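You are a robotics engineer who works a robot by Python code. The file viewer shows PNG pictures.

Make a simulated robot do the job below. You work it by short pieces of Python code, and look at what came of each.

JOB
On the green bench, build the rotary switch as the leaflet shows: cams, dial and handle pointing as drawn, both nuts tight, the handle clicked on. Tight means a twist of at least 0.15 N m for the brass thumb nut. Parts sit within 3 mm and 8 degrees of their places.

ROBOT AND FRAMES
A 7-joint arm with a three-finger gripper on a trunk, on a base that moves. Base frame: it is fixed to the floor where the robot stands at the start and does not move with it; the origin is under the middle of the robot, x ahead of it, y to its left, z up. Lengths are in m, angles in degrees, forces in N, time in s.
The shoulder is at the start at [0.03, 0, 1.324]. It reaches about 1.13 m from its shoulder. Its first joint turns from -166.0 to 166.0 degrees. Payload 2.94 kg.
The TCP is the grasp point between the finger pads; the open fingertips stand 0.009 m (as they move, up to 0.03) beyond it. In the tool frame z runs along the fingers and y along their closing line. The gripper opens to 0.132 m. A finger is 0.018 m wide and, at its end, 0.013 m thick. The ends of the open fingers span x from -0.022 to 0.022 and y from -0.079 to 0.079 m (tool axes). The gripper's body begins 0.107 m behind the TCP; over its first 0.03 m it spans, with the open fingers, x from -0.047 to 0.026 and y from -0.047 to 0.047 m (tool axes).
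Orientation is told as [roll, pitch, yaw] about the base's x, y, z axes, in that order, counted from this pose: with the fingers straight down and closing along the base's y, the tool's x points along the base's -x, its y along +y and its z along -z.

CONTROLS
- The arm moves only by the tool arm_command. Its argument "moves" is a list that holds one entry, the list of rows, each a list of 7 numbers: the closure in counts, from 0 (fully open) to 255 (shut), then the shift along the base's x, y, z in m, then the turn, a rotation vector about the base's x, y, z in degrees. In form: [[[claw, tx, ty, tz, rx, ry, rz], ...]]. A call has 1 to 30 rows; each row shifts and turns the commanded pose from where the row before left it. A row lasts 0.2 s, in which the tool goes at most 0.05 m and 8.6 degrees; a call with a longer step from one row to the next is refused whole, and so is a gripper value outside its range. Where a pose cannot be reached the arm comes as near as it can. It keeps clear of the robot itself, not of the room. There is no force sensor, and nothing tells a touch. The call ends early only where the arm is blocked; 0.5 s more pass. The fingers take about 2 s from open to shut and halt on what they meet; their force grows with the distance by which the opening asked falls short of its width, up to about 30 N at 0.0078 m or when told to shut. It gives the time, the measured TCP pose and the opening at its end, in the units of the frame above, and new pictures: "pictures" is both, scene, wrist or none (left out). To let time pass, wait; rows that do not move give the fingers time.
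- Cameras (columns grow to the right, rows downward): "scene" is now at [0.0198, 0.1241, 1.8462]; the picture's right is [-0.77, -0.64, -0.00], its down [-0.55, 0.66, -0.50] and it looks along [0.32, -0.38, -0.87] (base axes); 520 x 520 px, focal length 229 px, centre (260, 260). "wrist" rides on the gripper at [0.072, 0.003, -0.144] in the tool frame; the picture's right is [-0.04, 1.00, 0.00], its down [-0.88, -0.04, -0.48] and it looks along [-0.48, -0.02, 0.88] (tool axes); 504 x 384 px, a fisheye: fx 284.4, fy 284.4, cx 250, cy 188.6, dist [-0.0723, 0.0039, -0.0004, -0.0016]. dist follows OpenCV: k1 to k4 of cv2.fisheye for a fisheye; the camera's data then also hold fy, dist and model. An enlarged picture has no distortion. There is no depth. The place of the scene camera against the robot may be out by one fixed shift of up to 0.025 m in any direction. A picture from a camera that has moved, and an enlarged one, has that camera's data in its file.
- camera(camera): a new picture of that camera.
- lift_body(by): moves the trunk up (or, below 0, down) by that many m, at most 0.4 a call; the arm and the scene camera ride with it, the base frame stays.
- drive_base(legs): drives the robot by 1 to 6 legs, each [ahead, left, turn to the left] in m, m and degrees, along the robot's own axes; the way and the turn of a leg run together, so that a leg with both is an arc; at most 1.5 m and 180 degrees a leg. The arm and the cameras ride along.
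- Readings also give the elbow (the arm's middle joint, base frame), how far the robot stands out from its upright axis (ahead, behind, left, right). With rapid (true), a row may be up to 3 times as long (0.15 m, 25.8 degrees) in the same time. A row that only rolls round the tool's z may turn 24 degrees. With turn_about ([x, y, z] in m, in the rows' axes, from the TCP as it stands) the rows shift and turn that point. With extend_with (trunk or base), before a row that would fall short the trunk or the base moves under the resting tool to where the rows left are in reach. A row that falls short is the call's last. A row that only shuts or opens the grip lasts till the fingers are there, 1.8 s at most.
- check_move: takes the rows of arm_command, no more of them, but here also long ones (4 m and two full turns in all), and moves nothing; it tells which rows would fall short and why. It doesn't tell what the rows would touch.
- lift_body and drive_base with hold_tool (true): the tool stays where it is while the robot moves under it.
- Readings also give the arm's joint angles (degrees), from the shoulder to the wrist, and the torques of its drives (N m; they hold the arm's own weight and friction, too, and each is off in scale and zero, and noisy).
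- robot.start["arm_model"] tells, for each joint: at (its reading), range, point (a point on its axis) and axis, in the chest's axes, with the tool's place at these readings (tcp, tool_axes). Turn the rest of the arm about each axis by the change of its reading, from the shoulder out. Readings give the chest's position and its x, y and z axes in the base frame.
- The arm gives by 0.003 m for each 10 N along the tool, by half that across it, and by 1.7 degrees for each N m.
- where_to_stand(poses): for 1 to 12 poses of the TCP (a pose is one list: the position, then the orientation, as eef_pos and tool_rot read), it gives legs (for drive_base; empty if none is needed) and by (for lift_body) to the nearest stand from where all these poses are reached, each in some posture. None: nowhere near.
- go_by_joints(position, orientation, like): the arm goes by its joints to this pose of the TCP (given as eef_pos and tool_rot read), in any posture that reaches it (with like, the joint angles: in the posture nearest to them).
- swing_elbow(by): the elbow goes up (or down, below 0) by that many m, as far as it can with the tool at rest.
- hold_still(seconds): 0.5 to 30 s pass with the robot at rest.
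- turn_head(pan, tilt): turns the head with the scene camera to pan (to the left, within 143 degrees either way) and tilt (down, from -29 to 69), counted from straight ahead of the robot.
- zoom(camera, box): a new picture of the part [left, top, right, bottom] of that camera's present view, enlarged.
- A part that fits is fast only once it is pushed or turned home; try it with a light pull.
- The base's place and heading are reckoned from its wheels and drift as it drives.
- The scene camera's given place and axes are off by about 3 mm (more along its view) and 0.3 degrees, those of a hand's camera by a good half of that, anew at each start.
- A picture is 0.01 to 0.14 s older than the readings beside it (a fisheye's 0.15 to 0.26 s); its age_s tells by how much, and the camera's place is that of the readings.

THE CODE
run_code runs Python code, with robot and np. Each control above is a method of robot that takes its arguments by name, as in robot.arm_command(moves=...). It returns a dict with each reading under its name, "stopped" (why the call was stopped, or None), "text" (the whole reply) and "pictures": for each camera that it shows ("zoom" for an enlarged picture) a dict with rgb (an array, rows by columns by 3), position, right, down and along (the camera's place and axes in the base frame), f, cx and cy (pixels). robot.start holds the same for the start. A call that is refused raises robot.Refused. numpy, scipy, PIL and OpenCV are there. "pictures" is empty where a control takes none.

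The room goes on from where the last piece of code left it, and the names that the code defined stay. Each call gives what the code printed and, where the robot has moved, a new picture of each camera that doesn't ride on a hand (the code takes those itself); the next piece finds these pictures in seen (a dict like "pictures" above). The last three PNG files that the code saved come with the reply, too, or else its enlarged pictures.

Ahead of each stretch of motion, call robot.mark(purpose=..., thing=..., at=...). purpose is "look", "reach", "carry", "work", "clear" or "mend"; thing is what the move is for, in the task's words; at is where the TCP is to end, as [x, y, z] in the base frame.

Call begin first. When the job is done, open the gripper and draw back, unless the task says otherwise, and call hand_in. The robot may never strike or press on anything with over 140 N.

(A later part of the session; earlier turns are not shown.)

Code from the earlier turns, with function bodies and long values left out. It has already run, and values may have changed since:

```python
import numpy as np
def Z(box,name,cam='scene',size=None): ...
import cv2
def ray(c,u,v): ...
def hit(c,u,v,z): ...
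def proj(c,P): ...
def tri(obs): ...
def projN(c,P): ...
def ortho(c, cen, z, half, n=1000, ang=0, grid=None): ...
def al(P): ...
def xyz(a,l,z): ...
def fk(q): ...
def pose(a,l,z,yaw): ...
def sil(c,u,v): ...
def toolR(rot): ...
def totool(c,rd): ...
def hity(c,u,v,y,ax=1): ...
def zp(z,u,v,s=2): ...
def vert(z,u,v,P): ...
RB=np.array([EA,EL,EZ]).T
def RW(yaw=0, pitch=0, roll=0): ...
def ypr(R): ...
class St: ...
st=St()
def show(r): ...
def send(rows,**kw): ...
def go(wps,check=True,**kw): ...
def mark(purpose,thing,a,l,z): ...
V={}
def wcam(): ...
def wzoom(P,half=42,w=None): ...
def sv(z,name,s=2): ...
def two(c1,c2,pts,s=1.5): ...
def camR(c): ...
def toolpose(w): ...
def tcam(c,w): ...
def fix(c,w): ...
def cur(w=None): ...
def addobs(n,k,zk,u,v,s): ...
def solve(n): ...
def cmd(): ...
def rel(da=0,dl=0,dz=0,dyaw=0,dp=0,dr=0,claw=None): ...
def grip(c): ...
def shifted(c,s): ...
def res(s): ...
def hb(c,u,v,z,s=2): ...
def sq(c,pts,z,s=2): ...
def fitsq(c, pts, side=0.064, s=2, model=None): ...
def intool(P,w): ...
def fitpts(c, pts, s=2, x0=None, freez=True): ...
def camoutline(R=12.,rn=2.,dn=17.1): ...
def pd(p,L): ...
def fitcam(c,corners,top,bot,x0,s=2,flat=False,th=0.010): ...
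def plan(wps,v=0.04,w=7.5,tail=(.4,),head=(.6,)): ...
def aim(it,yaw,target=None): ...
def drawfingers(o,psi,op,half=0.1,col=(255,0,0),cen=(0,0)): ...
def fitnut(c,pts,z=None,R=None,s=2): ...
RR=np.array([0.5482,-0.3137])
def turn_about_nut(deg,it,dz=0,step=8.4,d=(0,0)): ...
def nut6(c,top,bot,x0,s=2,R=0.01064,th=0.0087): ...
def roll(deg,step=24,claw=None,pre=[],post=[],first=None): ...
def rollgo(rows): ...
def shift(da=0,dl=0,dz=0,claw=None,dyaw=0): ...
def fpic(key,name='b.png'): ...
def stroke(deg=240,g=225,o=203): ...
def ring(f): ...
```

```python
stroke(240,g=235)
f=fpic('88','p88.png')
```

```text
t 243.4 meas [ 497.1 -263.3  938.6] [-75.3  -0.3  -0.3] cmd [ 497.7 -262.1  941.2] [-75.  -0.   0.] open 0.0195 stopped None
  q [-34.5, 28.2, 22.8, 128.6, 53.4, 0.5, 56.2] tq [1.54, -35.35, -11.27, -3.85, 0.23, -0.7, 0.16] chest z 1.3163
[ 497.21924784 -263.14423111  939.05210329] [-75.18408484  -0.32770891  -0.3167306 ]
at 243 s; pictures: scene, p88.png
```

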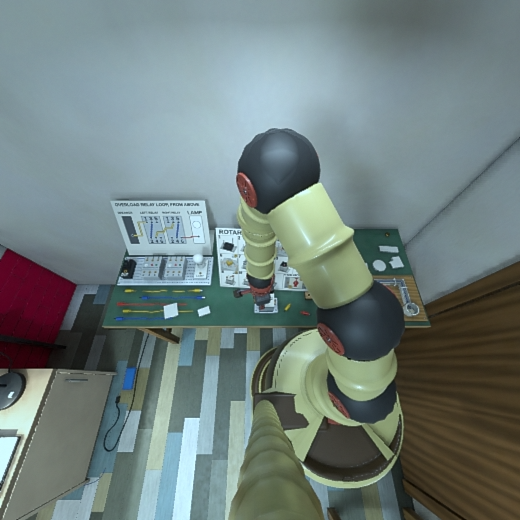

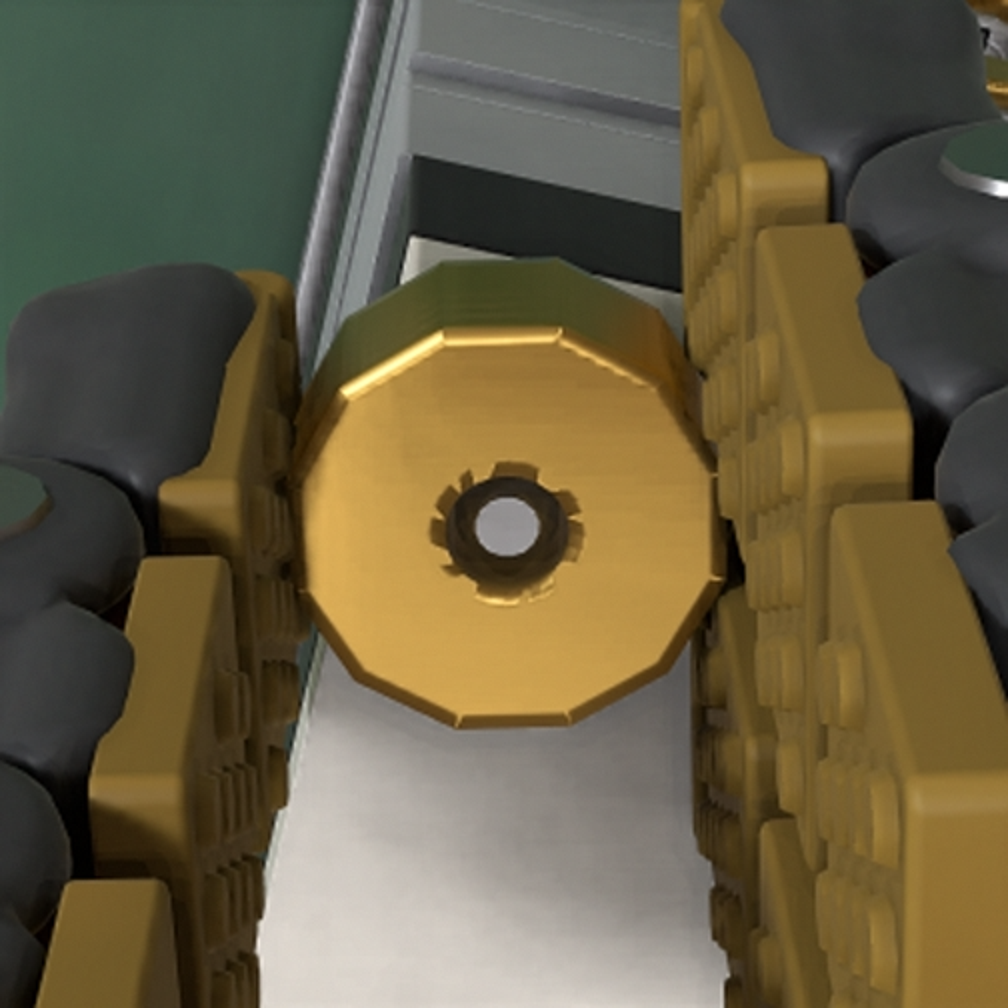

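```python
c1=fix(V['86']['f'],V['86']['w']);c2=fix(V['88']['f'],V['88']['w'])
top1=[(517,271),(623,320),(690,412),(689,518),(635,610),(540,668),(428,672),(327,626),(251,438),(301,339)]
bot1=[(405,207),(512,202),(620,250),(308,263)]
top2=[(443,327),(562,327),(720,473),(725,580),(570,725),(457,728),(299,593),(340,392)]
bot2=[(447,260),(557,258),(660,315),(350,318)]
for c,top,bot in [(c1,top1,bot1),(c2,top2,bot2)]:
    print('cam',al(c['position'])*1000)
    for zt in [0.9238,0.9228]:
        n=fitnut(c,top,z=zt)
        # bottom z such that radius equals
        zs=np.linspace(0.910,0.918,81)
        e=[np.mean([np.linalg.norm(al(hit(*zp(c,u,v),z))[:2]-n[:2])-n[4] for u,v in bot]) for z in zs]
        print(' bottom z',zs[np.argmin(np.abs(e))]*1000)
print('view1 left edge',hb(c1,170,85,.9133),hb(c1,290,295,.9133),'front',hb(c1,690,413,.9133),hb(c1,835,358,.9133))
print('view2 left edge',hb(c2,410,237,.9133),hb(c2,682,293,.9133),'front',hb(c2,400,277,.9133),hb(c2,310,660,.9133),hb(c2,262,925,.9133))
print(tri([zp(c1,471.3,477.7),zp(c2,509,533)]),al(tri([zp(c1,471.3,477.7),zp(c2,509,533)])[0]))
a=robot.zoom(camera='wrist',box=[205,120,301,216])['pictures']['zoom'];sv(a,'p89.png')
```

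```text
cam [ 562.79579373 -292.91205831 1085.4058955 ]
nut [ 498.42 -262.93] z 923.8 R 10.45 vertex ang 23.6 res 0.15
 bottom z 914.4
nut [ 498.02 -262.75] z 922.8 R 10.52 vertex ang 23.6 res 0.15
 bottom z 913.4
cam [ 481.24809369 -193.63369666 1084.30985432]
nut [ 497.9  -264.36] z 923.8 R 10.49 vertex ang 29.4 res 0.2
 bottom z 914.9000000000001
nut [ 498.   -264.81] z 922.8 R 10.55 vertex ang 29.4 res 0.2
 bottom z 913.8000000000001
view1 left edge [ 518.5 -256.5  913.3] [ 506.7 -257.   913.3] front [ 492.8 -272.2  913.3] [ 492.5 -279.8  913.3]
view2 left edge [ 491.  -254.9  913.3] [ 504.4 -254.8  913.3] front [ 491.  -257.   913.3] [ 490.8 -278.1  913.3] [ 491.3 -293.9  913.3]
(array([ 0.35424315, -0.43844375,  0.924937  ]), [0.0006, 0.0006]) [ 0.49831877 -0.26343792  0.924937  ]
at 243 s; pictures: p89.png
```

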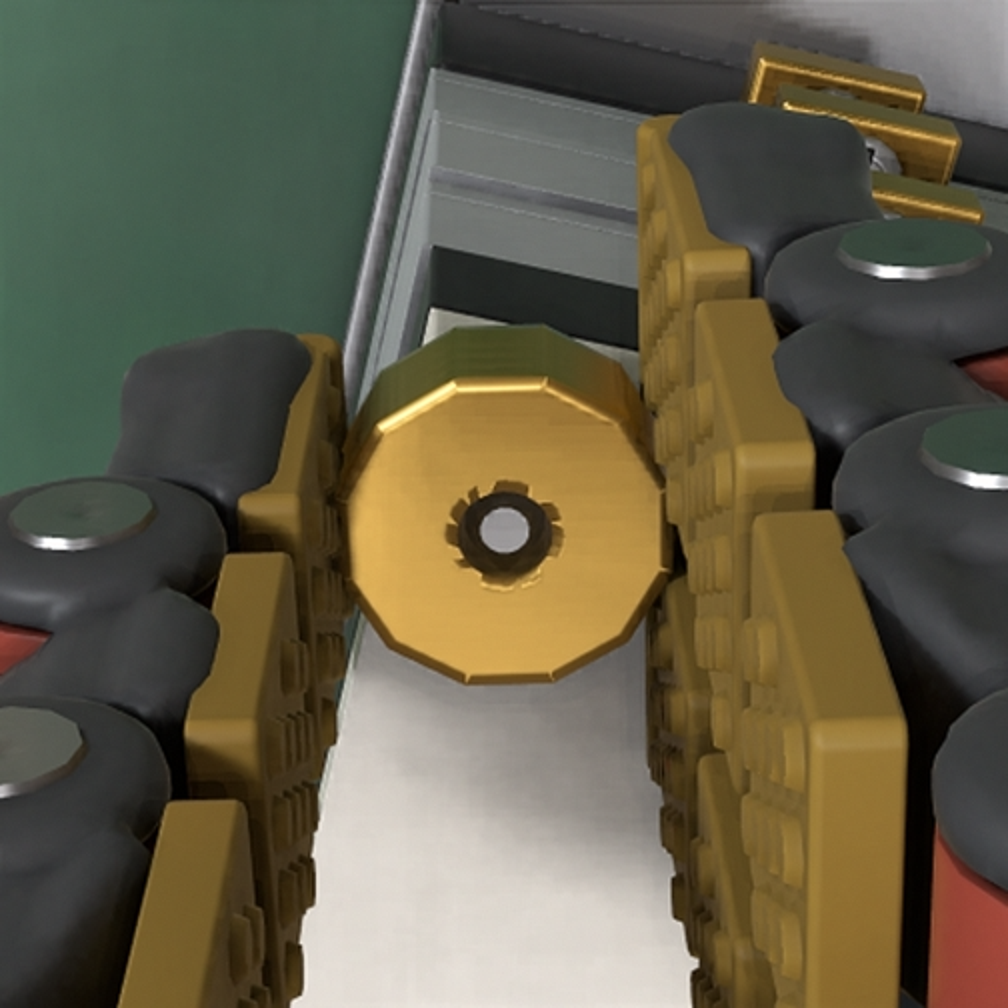

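```python
w=wcam();z=wzoom([RR[0],RR[1],0.918],42,w);sv(z,'p90.png')
for k in ['55','56','57','58','59','60','61','62','63','64','65','66','67','68','69','70','71','74','75','76','77']:
    v=V[k]
    print(k,[x for x in v.keys()], (cur(v['w'])[0]*1000).round(1) if 'w' in v else None, cur(v['w'])[1].round(1) if 'w' in v else None)
```

```text
55 ['w', 'rd', 'h'] [ 523.3 -288.6  943.9] [-90.1   0.   -0.3]
56 ['w', 'rd', 'h'] [ 523.7 -288.8  934.1] [-90.1  -0.3  -0.2]
57 ['w', 'rd', 'g', 'han'] [ 771.4 -629.4  888.2] [ 8.5 -0.1 -0.1]
58 ['w', 'rd', 'g'] [ 769.9 -626.9  856.2] [ 8.1 -0.1  0. ]
59 ['w', 'rd', 'g', 'h'] [ 498.5 -262.9  959.2] [-165.1    0.2    0. ]
60 ['w', 'rd', 'g'] [ 498.5 -263.1  955. ] [-165.1    0.2   -0. ]
61 ['w', 'rd', 'g', 'h'] [ 499.1 -265.1  952.6] [30.  -0.1 -0.3]
62 ['w', 'rd', 'g', 'h'] [ 499.  -265.   955.6] [30.1 -0.2 -0.1]
63 ['w', 'rd', 'f', 'h'] [ 498.6 -265.2  951.1] [30.1 -0.4 -0.1]
64 ['w', 'rd', 'f', 'h'] [ 499.9 -263.6  949.3] [30.1 -0.4 -0.2]
65 ['w', 'rd', 'f', 'h'] [ 501.  -263.2  948.1] [30.2 -0.3 -0.2]
66 ['w', 'rd', 'f', 'h'] [ 497.  -264.9  946.9] [-75.1  -0.1  -0.2]
67 ['w', 'rd', 'f'] [ 497.6 -264.4  946.5] [-75.1  -0.   -0.3]
68 ['w', 'rd', 'f'] [ 498.4 -265.1  945.1] [-75.3  -0.   -0.2]
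69 ['w', 'rd', 'f'] [ 498.4 -263.9  946.7] [165.4  -0.2   0.3]
70 ['w', 'rd', 'f'] [ 497.3 -264.1  944.5] [-75.    0.   -0.1]
71 ['w', 'rd', 'f'] [ 497.9 -263.1  944.2] [-75.1  -0.1  -0.2]
74 ['w', 'rd', 'f', 'h'] [ 498.8 -263.   942.2] [155.1  -0.    0.2]
75 ['w', 'rd', 'f', 'h'] [ 499.1 -263.2  951.9] [155.    0.    0.2]
76 ['w', 'rd', 'f', 'h'] [ 498.2 -262.6  951.3] [1.55e+02 1.00e-01 2.00e-01]
77 ['w', 'rd', 'f'] [ 497.2 -263.7  940.4] [ 1.575e+02 -1.000e-01 -2.000e-01]
at 243 s; pictures: p90.png
```

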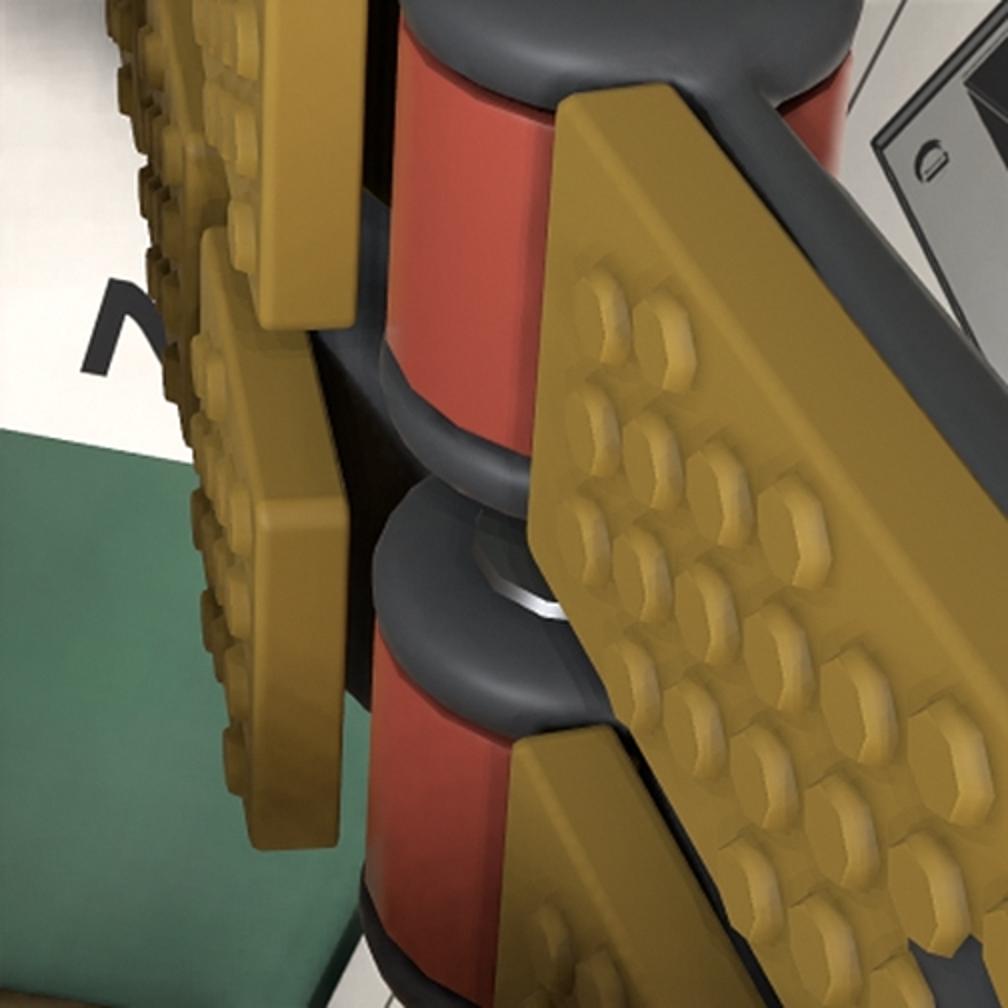

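```python
sv(V['56']['h'],'a.png');sv(V['59']['h'],'b.png');sv(V['77']['f'],'c.png')
```

```text
at 243 s; pictures: a.png, b.png, c.png
```

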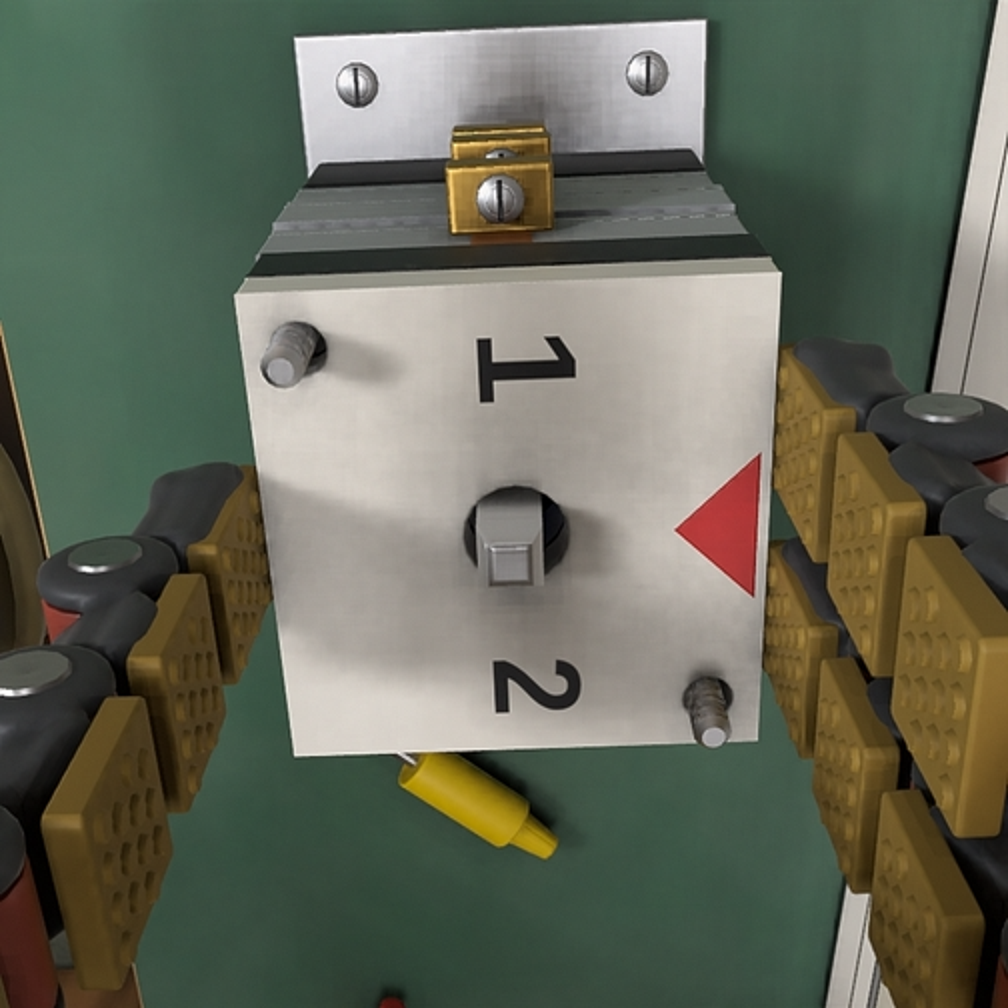

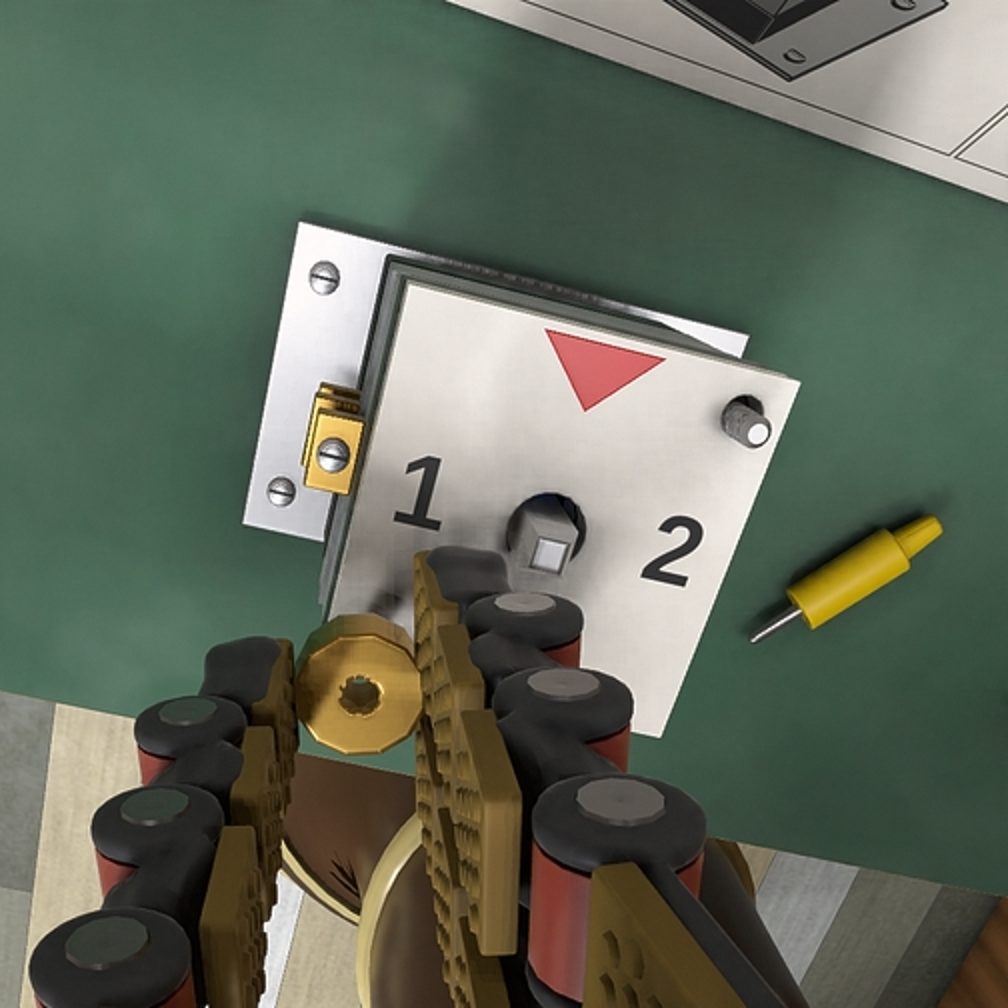

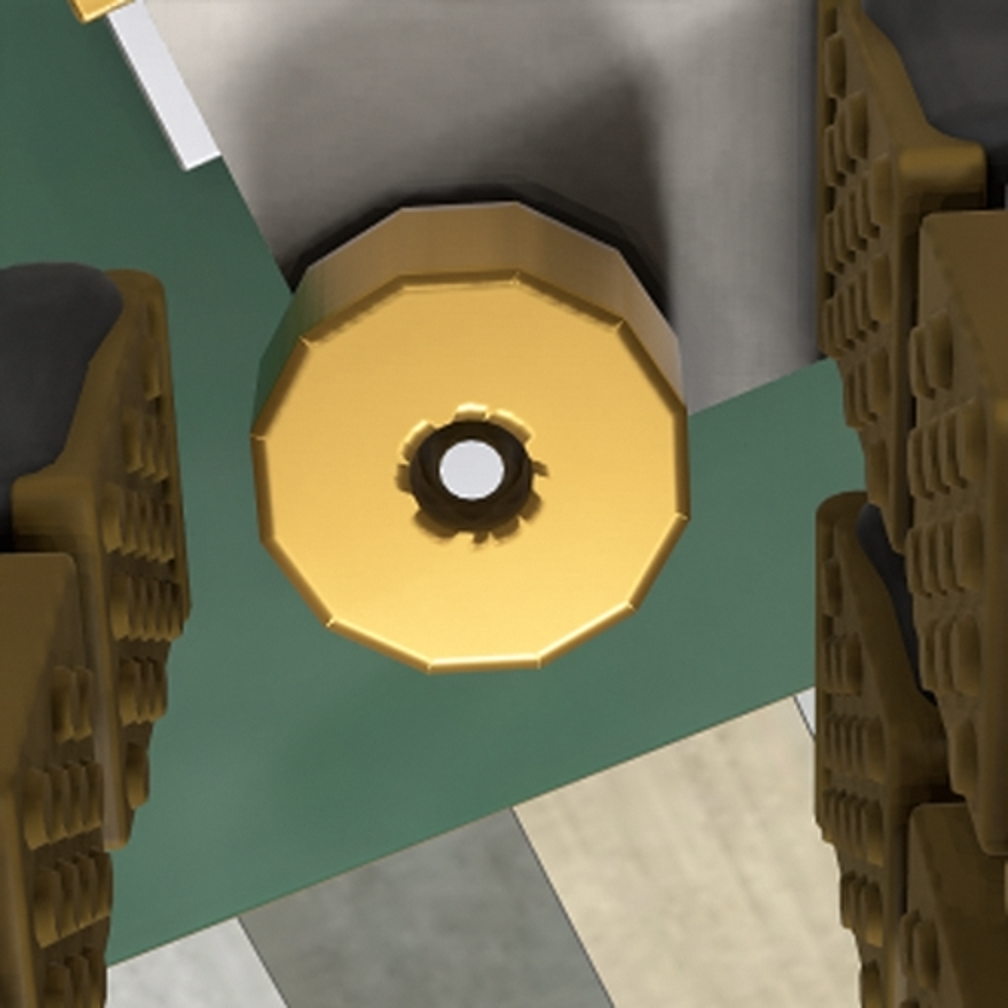

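```python
sv(V['62']['h'],'a.png');sv(V['76']['h'],'b.png');sv(V['66']['h'],'c.png')
```

```text
at 243 s; pictures: a.png, b.png, c.png
```

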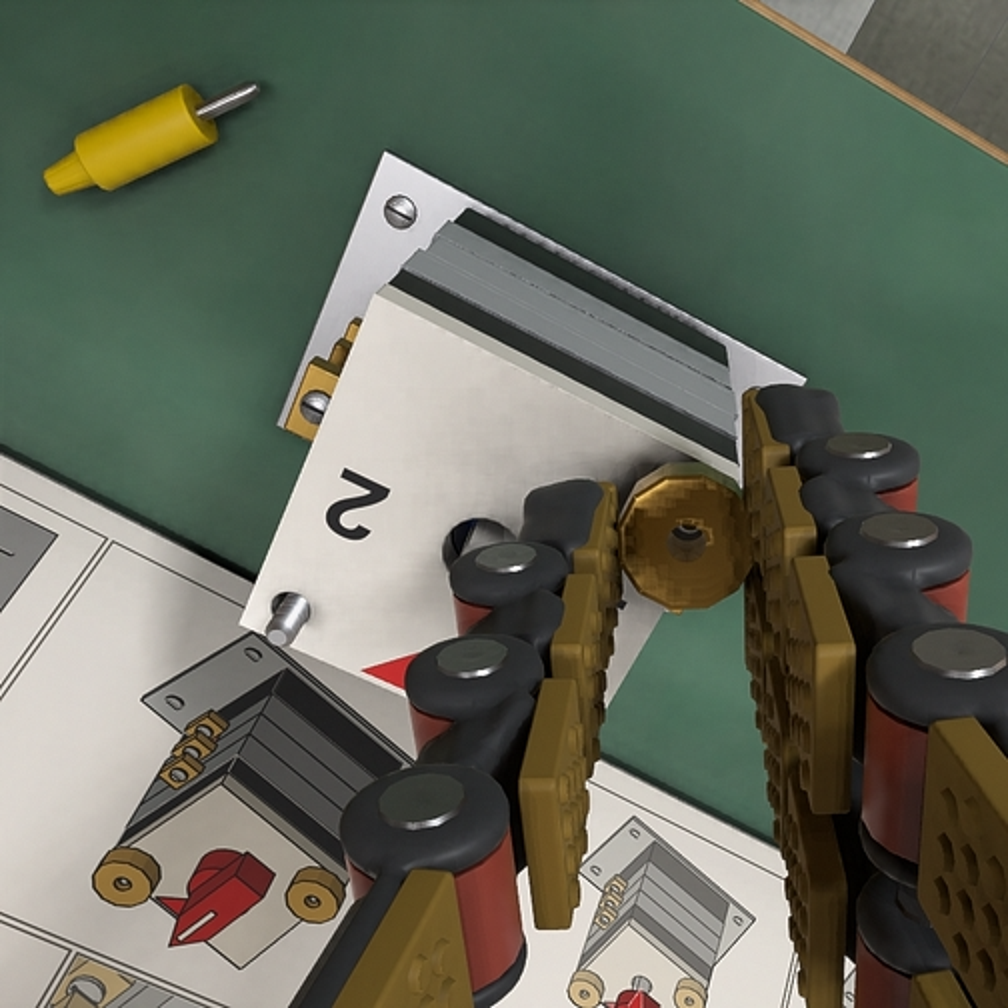

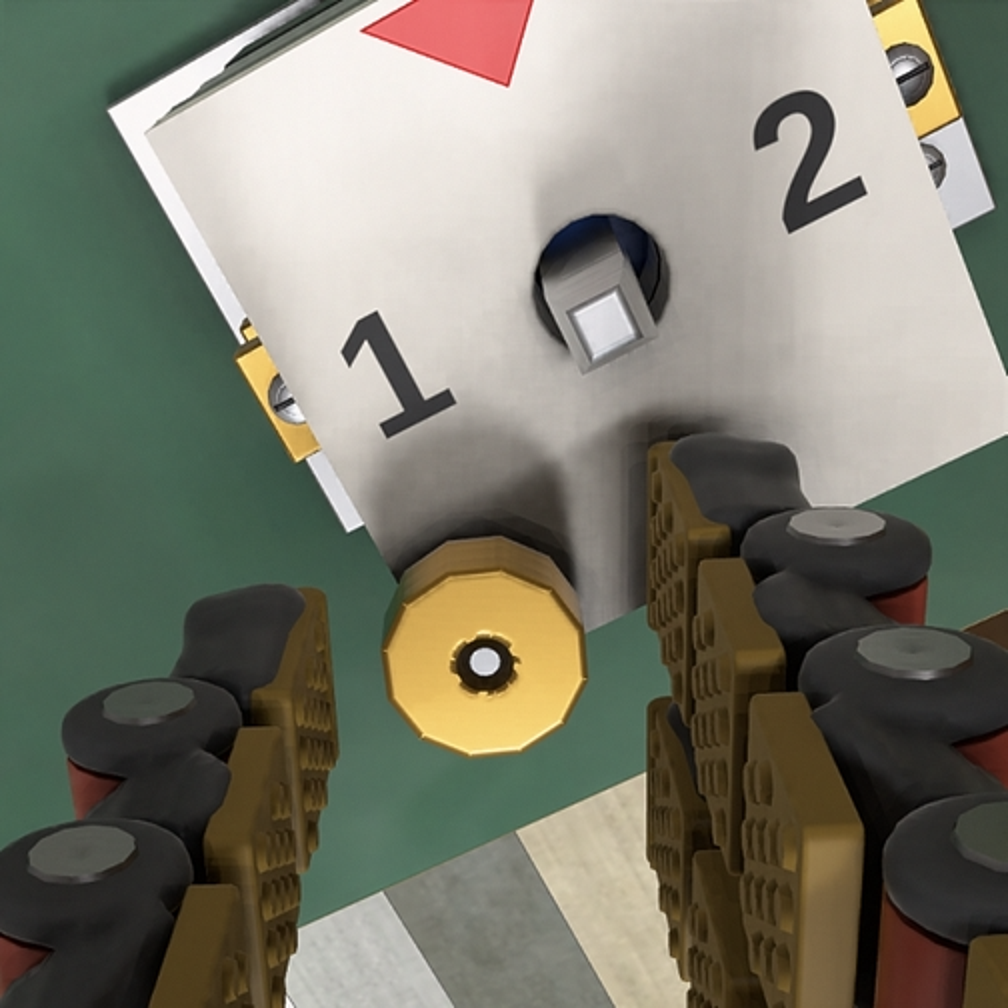

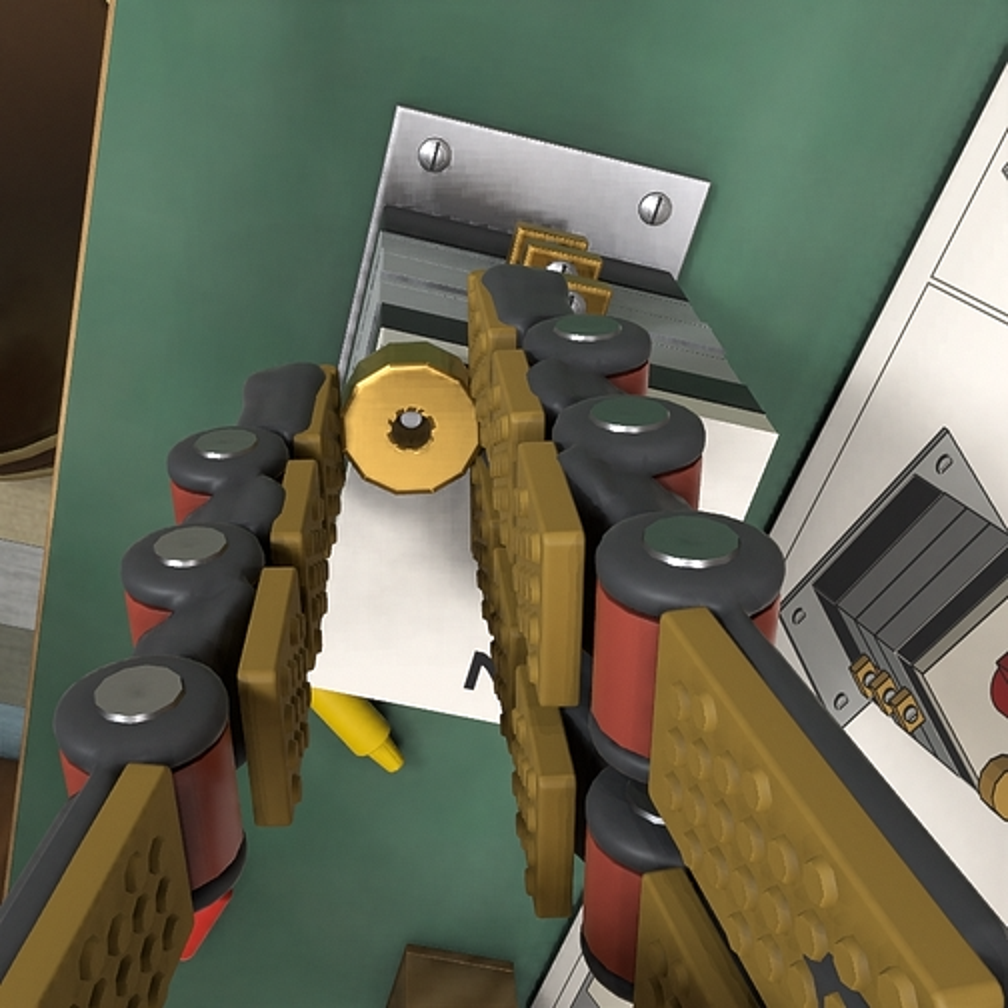

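```python
h1=fix(V['59']['h'],V['59']['w']);h2=fix(V['62']['h'],V['62']['w'])
for n,p,q in [('tip',(758,431),(277,636)),('RRcorner',(801,382),(240,622)),('FRcorner',(661,737),(376,293)),('tri',(665,359),(360,670))]:
    P,e=tri([zp(h1,*p),zp(h2,*q)]);print(n,(al(P)*1000).round(2),e)
h3=fix(V['76']['h'],V['76']['w'])
print('RL corner',hb(h3,147,132,.9133),hb(h1,409,281,.9133))
print('left edge',hb(h3,400,585,.9133),'front',hb(h3,586,632,.9133),hb(h3,1005,438,.9133))
print('tri tip',hb(h3,509,87,.9133),hb(h1,585,411,.9133))
print('spindle tip',hb(h3,605,328,.9235),hb(h1,549,554,.9235))
print('rod tip',hb(h3,485,661,.923))
print('hole',hb(h3,601,285,.9133))
h0=fix(V['56']['h'],V['56']['w'])
print('56 corners',[hb(h0,*p,.9133) for p in [(234,294),(781,272),(758,741),(295,756)]])
print('56 tips',hb(h0,279,374,.923),hb(h0,713,738,.923),hb(h0,510,567,.9235),'holes',hb(h0,298,348,.9133),hb(h0,709,697,.9133))
```

```text
tip [ 548.53 -314.51  926.17] [0.0012, 0.0012]
RRcorner [ 555.63 -322.03  915.72] [0.001, 0.001]
FRcorner [ 493.02 -321.57  915.71] [0.0008, 0.0008]
tri [ 554.43 -300.26  916.43] [0.0012, 0.0012]
RL corner [ 555.4 -256.4  913.3] [ 556.  -258.4  913.3]
left edge [ 505.3 -255.9  913.3] front [ 491.6 -270.9  913.3] [ 490.9 -317.4  913.3]
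tri tip [ 543.3 -288.   913.3] [ 543.6 -290.3  913.3]
spindle tip [ 521.9 -286.8  923.5] [ 522.8 -289.1  923.5]
rod tip [ 497.3 -261.7  923. ]
hole [ 523.3 -287.8  913.3]
56 corners [array([ 491.7, -257.5,  913.3]), array([ 555.6, -257.8,  913.3]), array([ 555.5, -321.9,  913.3]), array([ 491.5, -321.5,  913.3])]
56 tips [ 497.6 -264.4  923. ] [ 547.9 -315.1  923. ] [ 522.7 -289.4  923.5] holes [ 498.5 -264.3  913.3] [ 548.6 -314.6  913.3]
at 243 s; pictures: none, as the robot has not moved
```

```python
keys=['66','67','68','69','70','71','72_0','72_1','72_2','73_0','73_1','73_2','74','86','87','88']
tiles=[]
for k in keys:
    f=V[k]['f'];im=f['rgb']
    g=im.astype(float);m=(g.min(2)>140)&((g.max(2)-g.min(2))<25)
    n,lab,stt,cen=cv2.connectedComponentsWithStats(m.astype(np.uint8))
    H=im.shape[0]
    best=None
    for i in range(1,n):
        if 150<stt[i,4]<1200 and abs(cen[i][0]-H/2)<60 and abs(cen[i][1]-H/2)<90: best=cen[i]
    if best is None: best=np.array([H/2,H/2])
    M=np.array([[3,0,180-3*best[0]],[0,3,180-3*best[1]]],float)
    t=cv2.warpAffine(im,M,(360,360),flags=cv2.INTER_CUBIC)
    cv2.putText(t,k+' %.0f'%cur(V[k]['w'])[1][0],(5,25),0,0.8,(255,255,255),2);tiles.append(t)
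    print(k,im.shape,best.round(1),V[k]['rd']['joint torques'] if 'rd' in V[k] else None, V[k]['rd']['opening'] if 'rd' in V[k] else None)
from PIL import Image
Image.fromarray(np.vstack([np.hstack(tiles[i*4:i*4+4]) for i in range(4)])).save('m.png')
```

```text
66 (504, 504, 3) [255.7 216.2] [2.38, -27.34, -12.82, -6.88, 0.42, -1.02, -0.19] 0.019
67 (504, 504, 3) [247.9 232.4] [2.82, -26.64, -11.31, -4.26, 0.01, -0.59, 0.1] 0.0197
68 (504, 504, 3) [237.8 220.4] [1.48, -27.73, -11.95, -4.07, 0.15, -0.36, 0.14] 0.0268
69 (504, 504, 3) [252. 252.] [1.59, -27.26, -11.19, -3.97, 0.33, -0.2, 0.09] 0.0268
70 (504, 504, 3) [253.2 235.8] [1.16, -28.3, -10.71, -2.16, -0.14, -0.17, 0.3] 0.0195
71 (504, 504, 3) [256.7 240.2] [1.4, -27.97, -10.64, -2.64, 0.23, 0.06, 0.14] 0.0195
72_0 (504, 504, 3) [252.9 223.6] [1.04, -33.32, -9.84, -3.51, 0.23, -0.55, 0.05] 0.0195
72_1 (504, 504, 3) [248.9 224.5] [2.35, -33.31, -8.37, -1.03, 0.24, -0.9, 0.16] 0.0195
72_2 (504, 504, 3) [254.9 226.2] [1.83, -31.83, -9.78, -2.46, 0.27, -0.36, 0.09] 0.0195
73_0 (504, 504, 3) [251.4 225.1] [3.14, -32.16, -9.83, -2.32, 0.4, -0.71, 0.13] 0.0195
73_1 (504, 504, 3) [255.3 207.3] [1.25, -28.56, -8.74, -1.64, 0.2, -0.53, 0.1] 0.0154
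73_2 (504, 504, 3) [248.8 223.3] [2.14, -27.51, -7.5, -0.37, 0.19, -0.7, 0.02] 0.0151
74 (504, 504, 3) [250.9 244.4] [1.82, -28.48, -7.51, 1.2, 0.29, -0.4, 0.13] 0.0275
86 (504, 504, 3) [235.4 234.4] [1.56, -30.39, -9.12, -2.03, 0.26, -0.33, 0.03] 0.0308
87 (504, 504, 3) [253.  261.1] [0.46, -31.45, -8.86, -1.02, 0.15, 0.11, 0.01] 0.0195
88 (504, 504, 3) [253.2 263.1] [1.54, -35.35, -11.27, -3.85, 0.23, -0.7, 0.16] 0.0195
at 243 s; pictures: m.png
```

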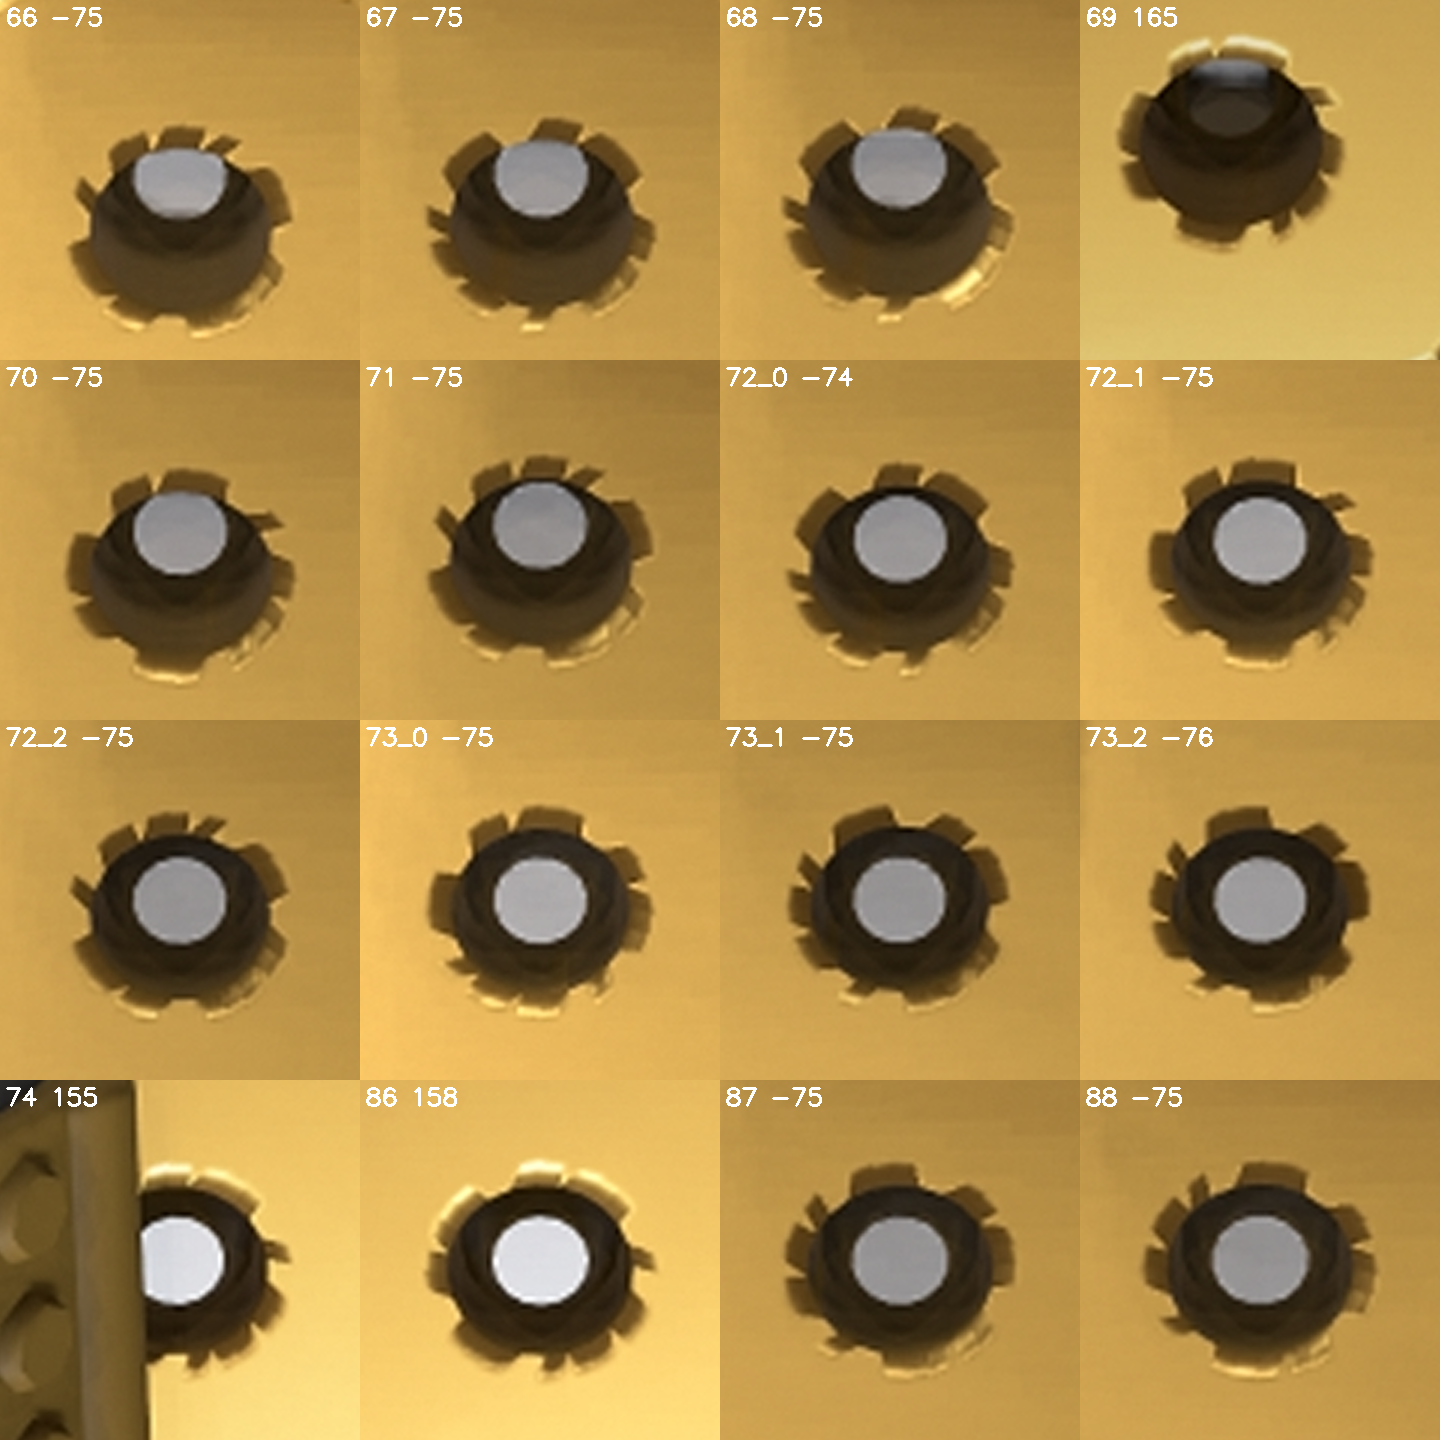

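```python
for k in V:
    if k.isdigit() and int(k)<=58: print(k,[x for x in V[k].keys() if x not in('w','rd')],end='; ')
def crop(c,P,half=60,s=4):
    u,v=projN(c,[RB@np.array(P)])[0]
    M=np.array([[s,0,half*s-s*u],[0,s,half*s-s*v]],float)
    return cv2.warpAffine(c['rgb'],M,(2*half*s,2*half*s),flags=cv2.INTER_CUBIC)
t=[crop(V['52']['nut'],(0.9017,-0.9435,0.828)),crop(V['11']['nut2'],(0.7712,-0.627,0.828)),crop(V['57']['g'],(0.7712,-0.627,0.828),120,2)]
Image.fromarray(np.hstack(t)).save('m.png')
print(cur(V['52']['w']),cur(V['11']['w']))
```

```text
1 ['sp', 'base']; 2 ['sp', 'base', 'f']; 3 ['f', 'base']; 4 ['f']; 5 ['f', 'g']; 6 ['g']; 7 ['g']; 8 ['g']; 9 ['g']; 10 ['g']; 11 ['g', 'h', 'nut2', 'nut1']; 12 ['g']; 13 ['g']; 14 ['g', 'h']; 15 ['h']; 16 ['h']; 17 ['h']; 18 ['g']; 19 ['g']; 20 ['g']; 21 ['g', 'h']; 22 ['g']; 23 ['g']; 24 ['g']; 25 ['g', 'cov', 'w3']; 26 ['g']; 27 ['h']; 28 ['h']; 29 ['h']; 30 ['h']; 31 ['g']; 32 ['g']; 33 ['g']; 34 ['g']; 35 ['g']; 36 ['g']; 37 ['g']; 38 ['h']; 39 ['h']; 40 ['h']; 41 ['h']; 42 ['g']; 43 ['g']; 44 ['g']; 45 ['g']; 46 ['g']; 47 ['g']; 48 ['g']; 49 ['h']; 50 ['h']; 51 ['h']; 52 ['g', 'nut', 'han']; 53 ['g']; 54 ['h']; 55 ['h']; 56 ['h']; 57 ['g', 'han']; 58 ['g']; (array([ 0.87492939, -0.79506931,  0.90467176]), array([-8.65571844e+01,  1.52409142e-02, -1.53635780e-01])) (array([ 0.80202131, -0.66196234,  1.05810282]), array([-0.01074814, -0.25997005,  0.17187049]))
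at 243 s; pictures: m.png
```

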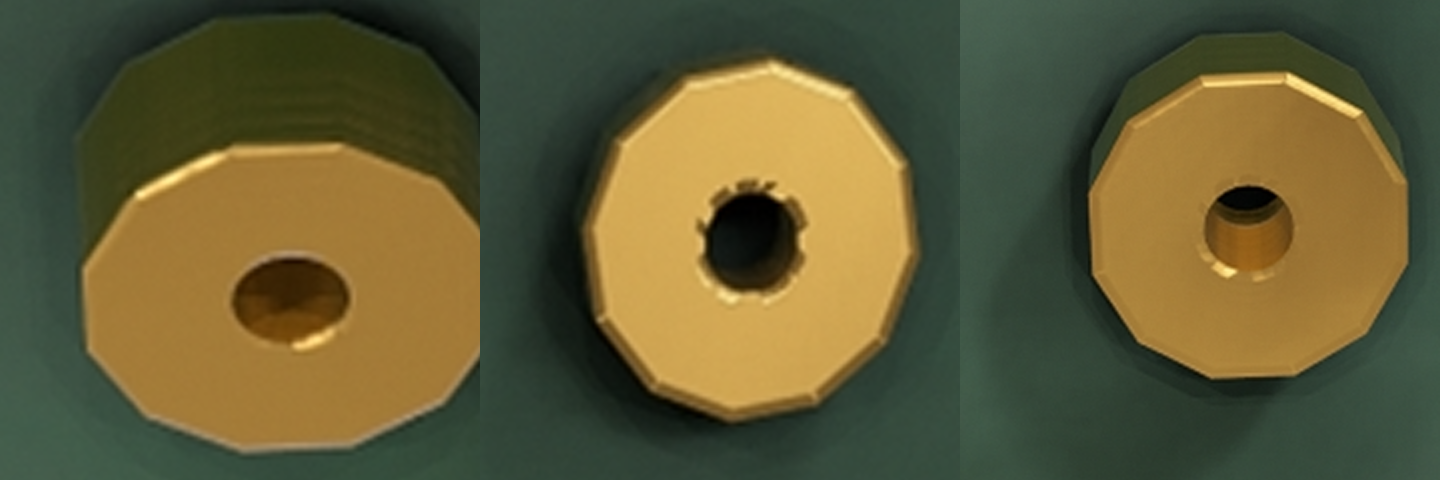

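```python
c=fix(V['52']['nut'],V['52']['w']);c0=V['52']['nut']
u0,v0=projN(c0,[RB@np.array((0.9017,-0.9435,0.828))])[0]
def cv_(p): return ((p[0]-240)/4+u0,(p[1]-240)/4+v0)
top=[cv_(p) for p in [(232,146),(341,143),(440,180),(135,192),(83,270),(88,350),(147,418),(243,452),(353,447),(443,403)]]
bot=[cv_(p) for p in [(217,19),(335,14),(430,55),(126,65),(76,140)]]
for zt in [0.8325,0.8345]:
    n=fitnut(c,top,z=zt,s=1)
    zs=np.linspace(0.818,0.83,121)
    e=[np.mean([np.linalg.norm(al(hit(c,u,v,z))[:2]-n[:2])-n[4] for u,v in bot]) for z in zs]
    print(' bottom z',zs[np.argmin(np.abs(e))]*1000)
print(al(c['position']))
c=fix(V['57']['g'],V['57']['w']);c0=V['57']['g']
u0,v0=projN(c0,[RB@np.array((0.7712,-0.627,0.828))])[0]
def cv_(p): return ((p[0]-960-240)/2+u0,(p[1]-240)/2+v0)
top=[cv_(p) for p in [(1201,76),(1286,72),(1362,110),(1407,182),(1408,262),(1367,333),(1296,376),(1212,378),(1139,343),(1092,275),(1089,195),(1129,122)]]
bot=[cv_(p) for p in [(1202,35),(1283,32),(1357,69),(1131,79)]]
for zt in [0.8325,0.8345]:
    n=fitnut(c,top,z=zt,s=1)
    zs=np.linspace(0.818,0.83,121)
    e=[np.mean([np.linalg.norm(al(hit(c,u,v,z))[:2]-n[:2])-n[4] for u,v in bot]) for z in zs]
    print(' bottom z',zs[np.argmin(np.abs(e))]*1000)
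sv(V['57']['g'],'a.png')
```

```text
nut [ 901.69 -943.67] z 832.5 R 10.81 vertex ang 19.9 res 0.1
 bottom z 823.4999999999999
nut [ 901.42 -941.63] z 834.5 R 10.71 vertex ang 19.9 res 0.1
 bottom z 825.6
[ 0.87251541 -0.72293238  1.0495063 ]
nut [ 769.41 -626.32] z 832.5 R 10.59 vertex ang 23.6 res 0.08
 bottom z 823.3
nut [ 768.71 -626.44] z 834.5 R 10.48 vertex ang 23.6 res 0.08
 bottom z 825.3999999999999
at 243 s; pictures: a.png
```

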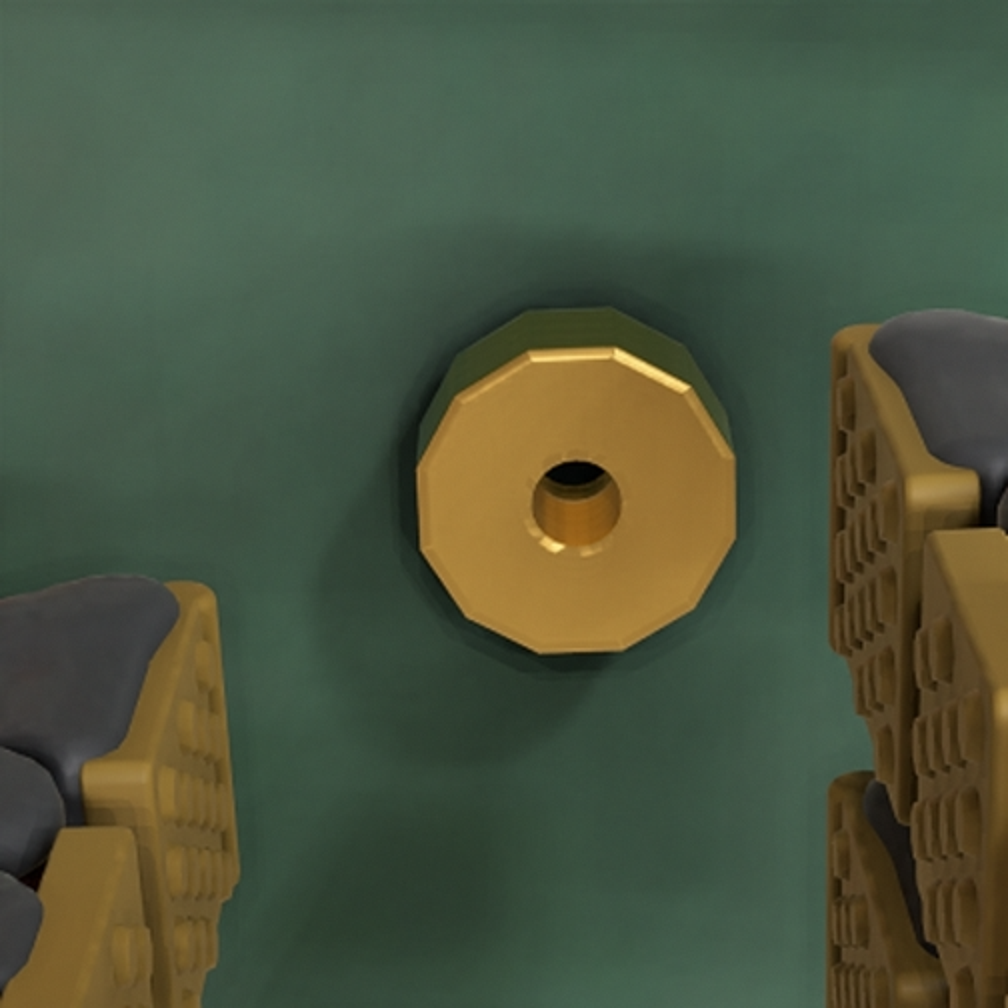

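```python
r=rollgo([[235,0,0,0,0,0,-1.0]]*3)
print(r['joint torques'],r['tool_rot'])
f=fpic('89','p91.png')
```

```text
t 244.2 meas [ 497.2 -263.   938.8] [-77.7  -0.   -0.3] cmd [ 497.7 -262.1  941.2] [-78.  -0.   0.] open 0.0193 stopped None
  q [-34.9, 29.7, 20.5, 129.9, 54.8, 0.0, 57.7] tq [1.29, -36.84, -12.4, -5.56, 0.34, -0.85, 0.08] chest z 1.3164
[1.29, -36.84, -12.4, -5.56, 0.34, -0.85, 0.08] [-0.3, 0.0, -100.9]
[ 498.09613802 -263.90953932  938.57618327] [-77.73018789   0.09296819  -0.22960903]
at 244 s; pictures: scene, p91.png
```

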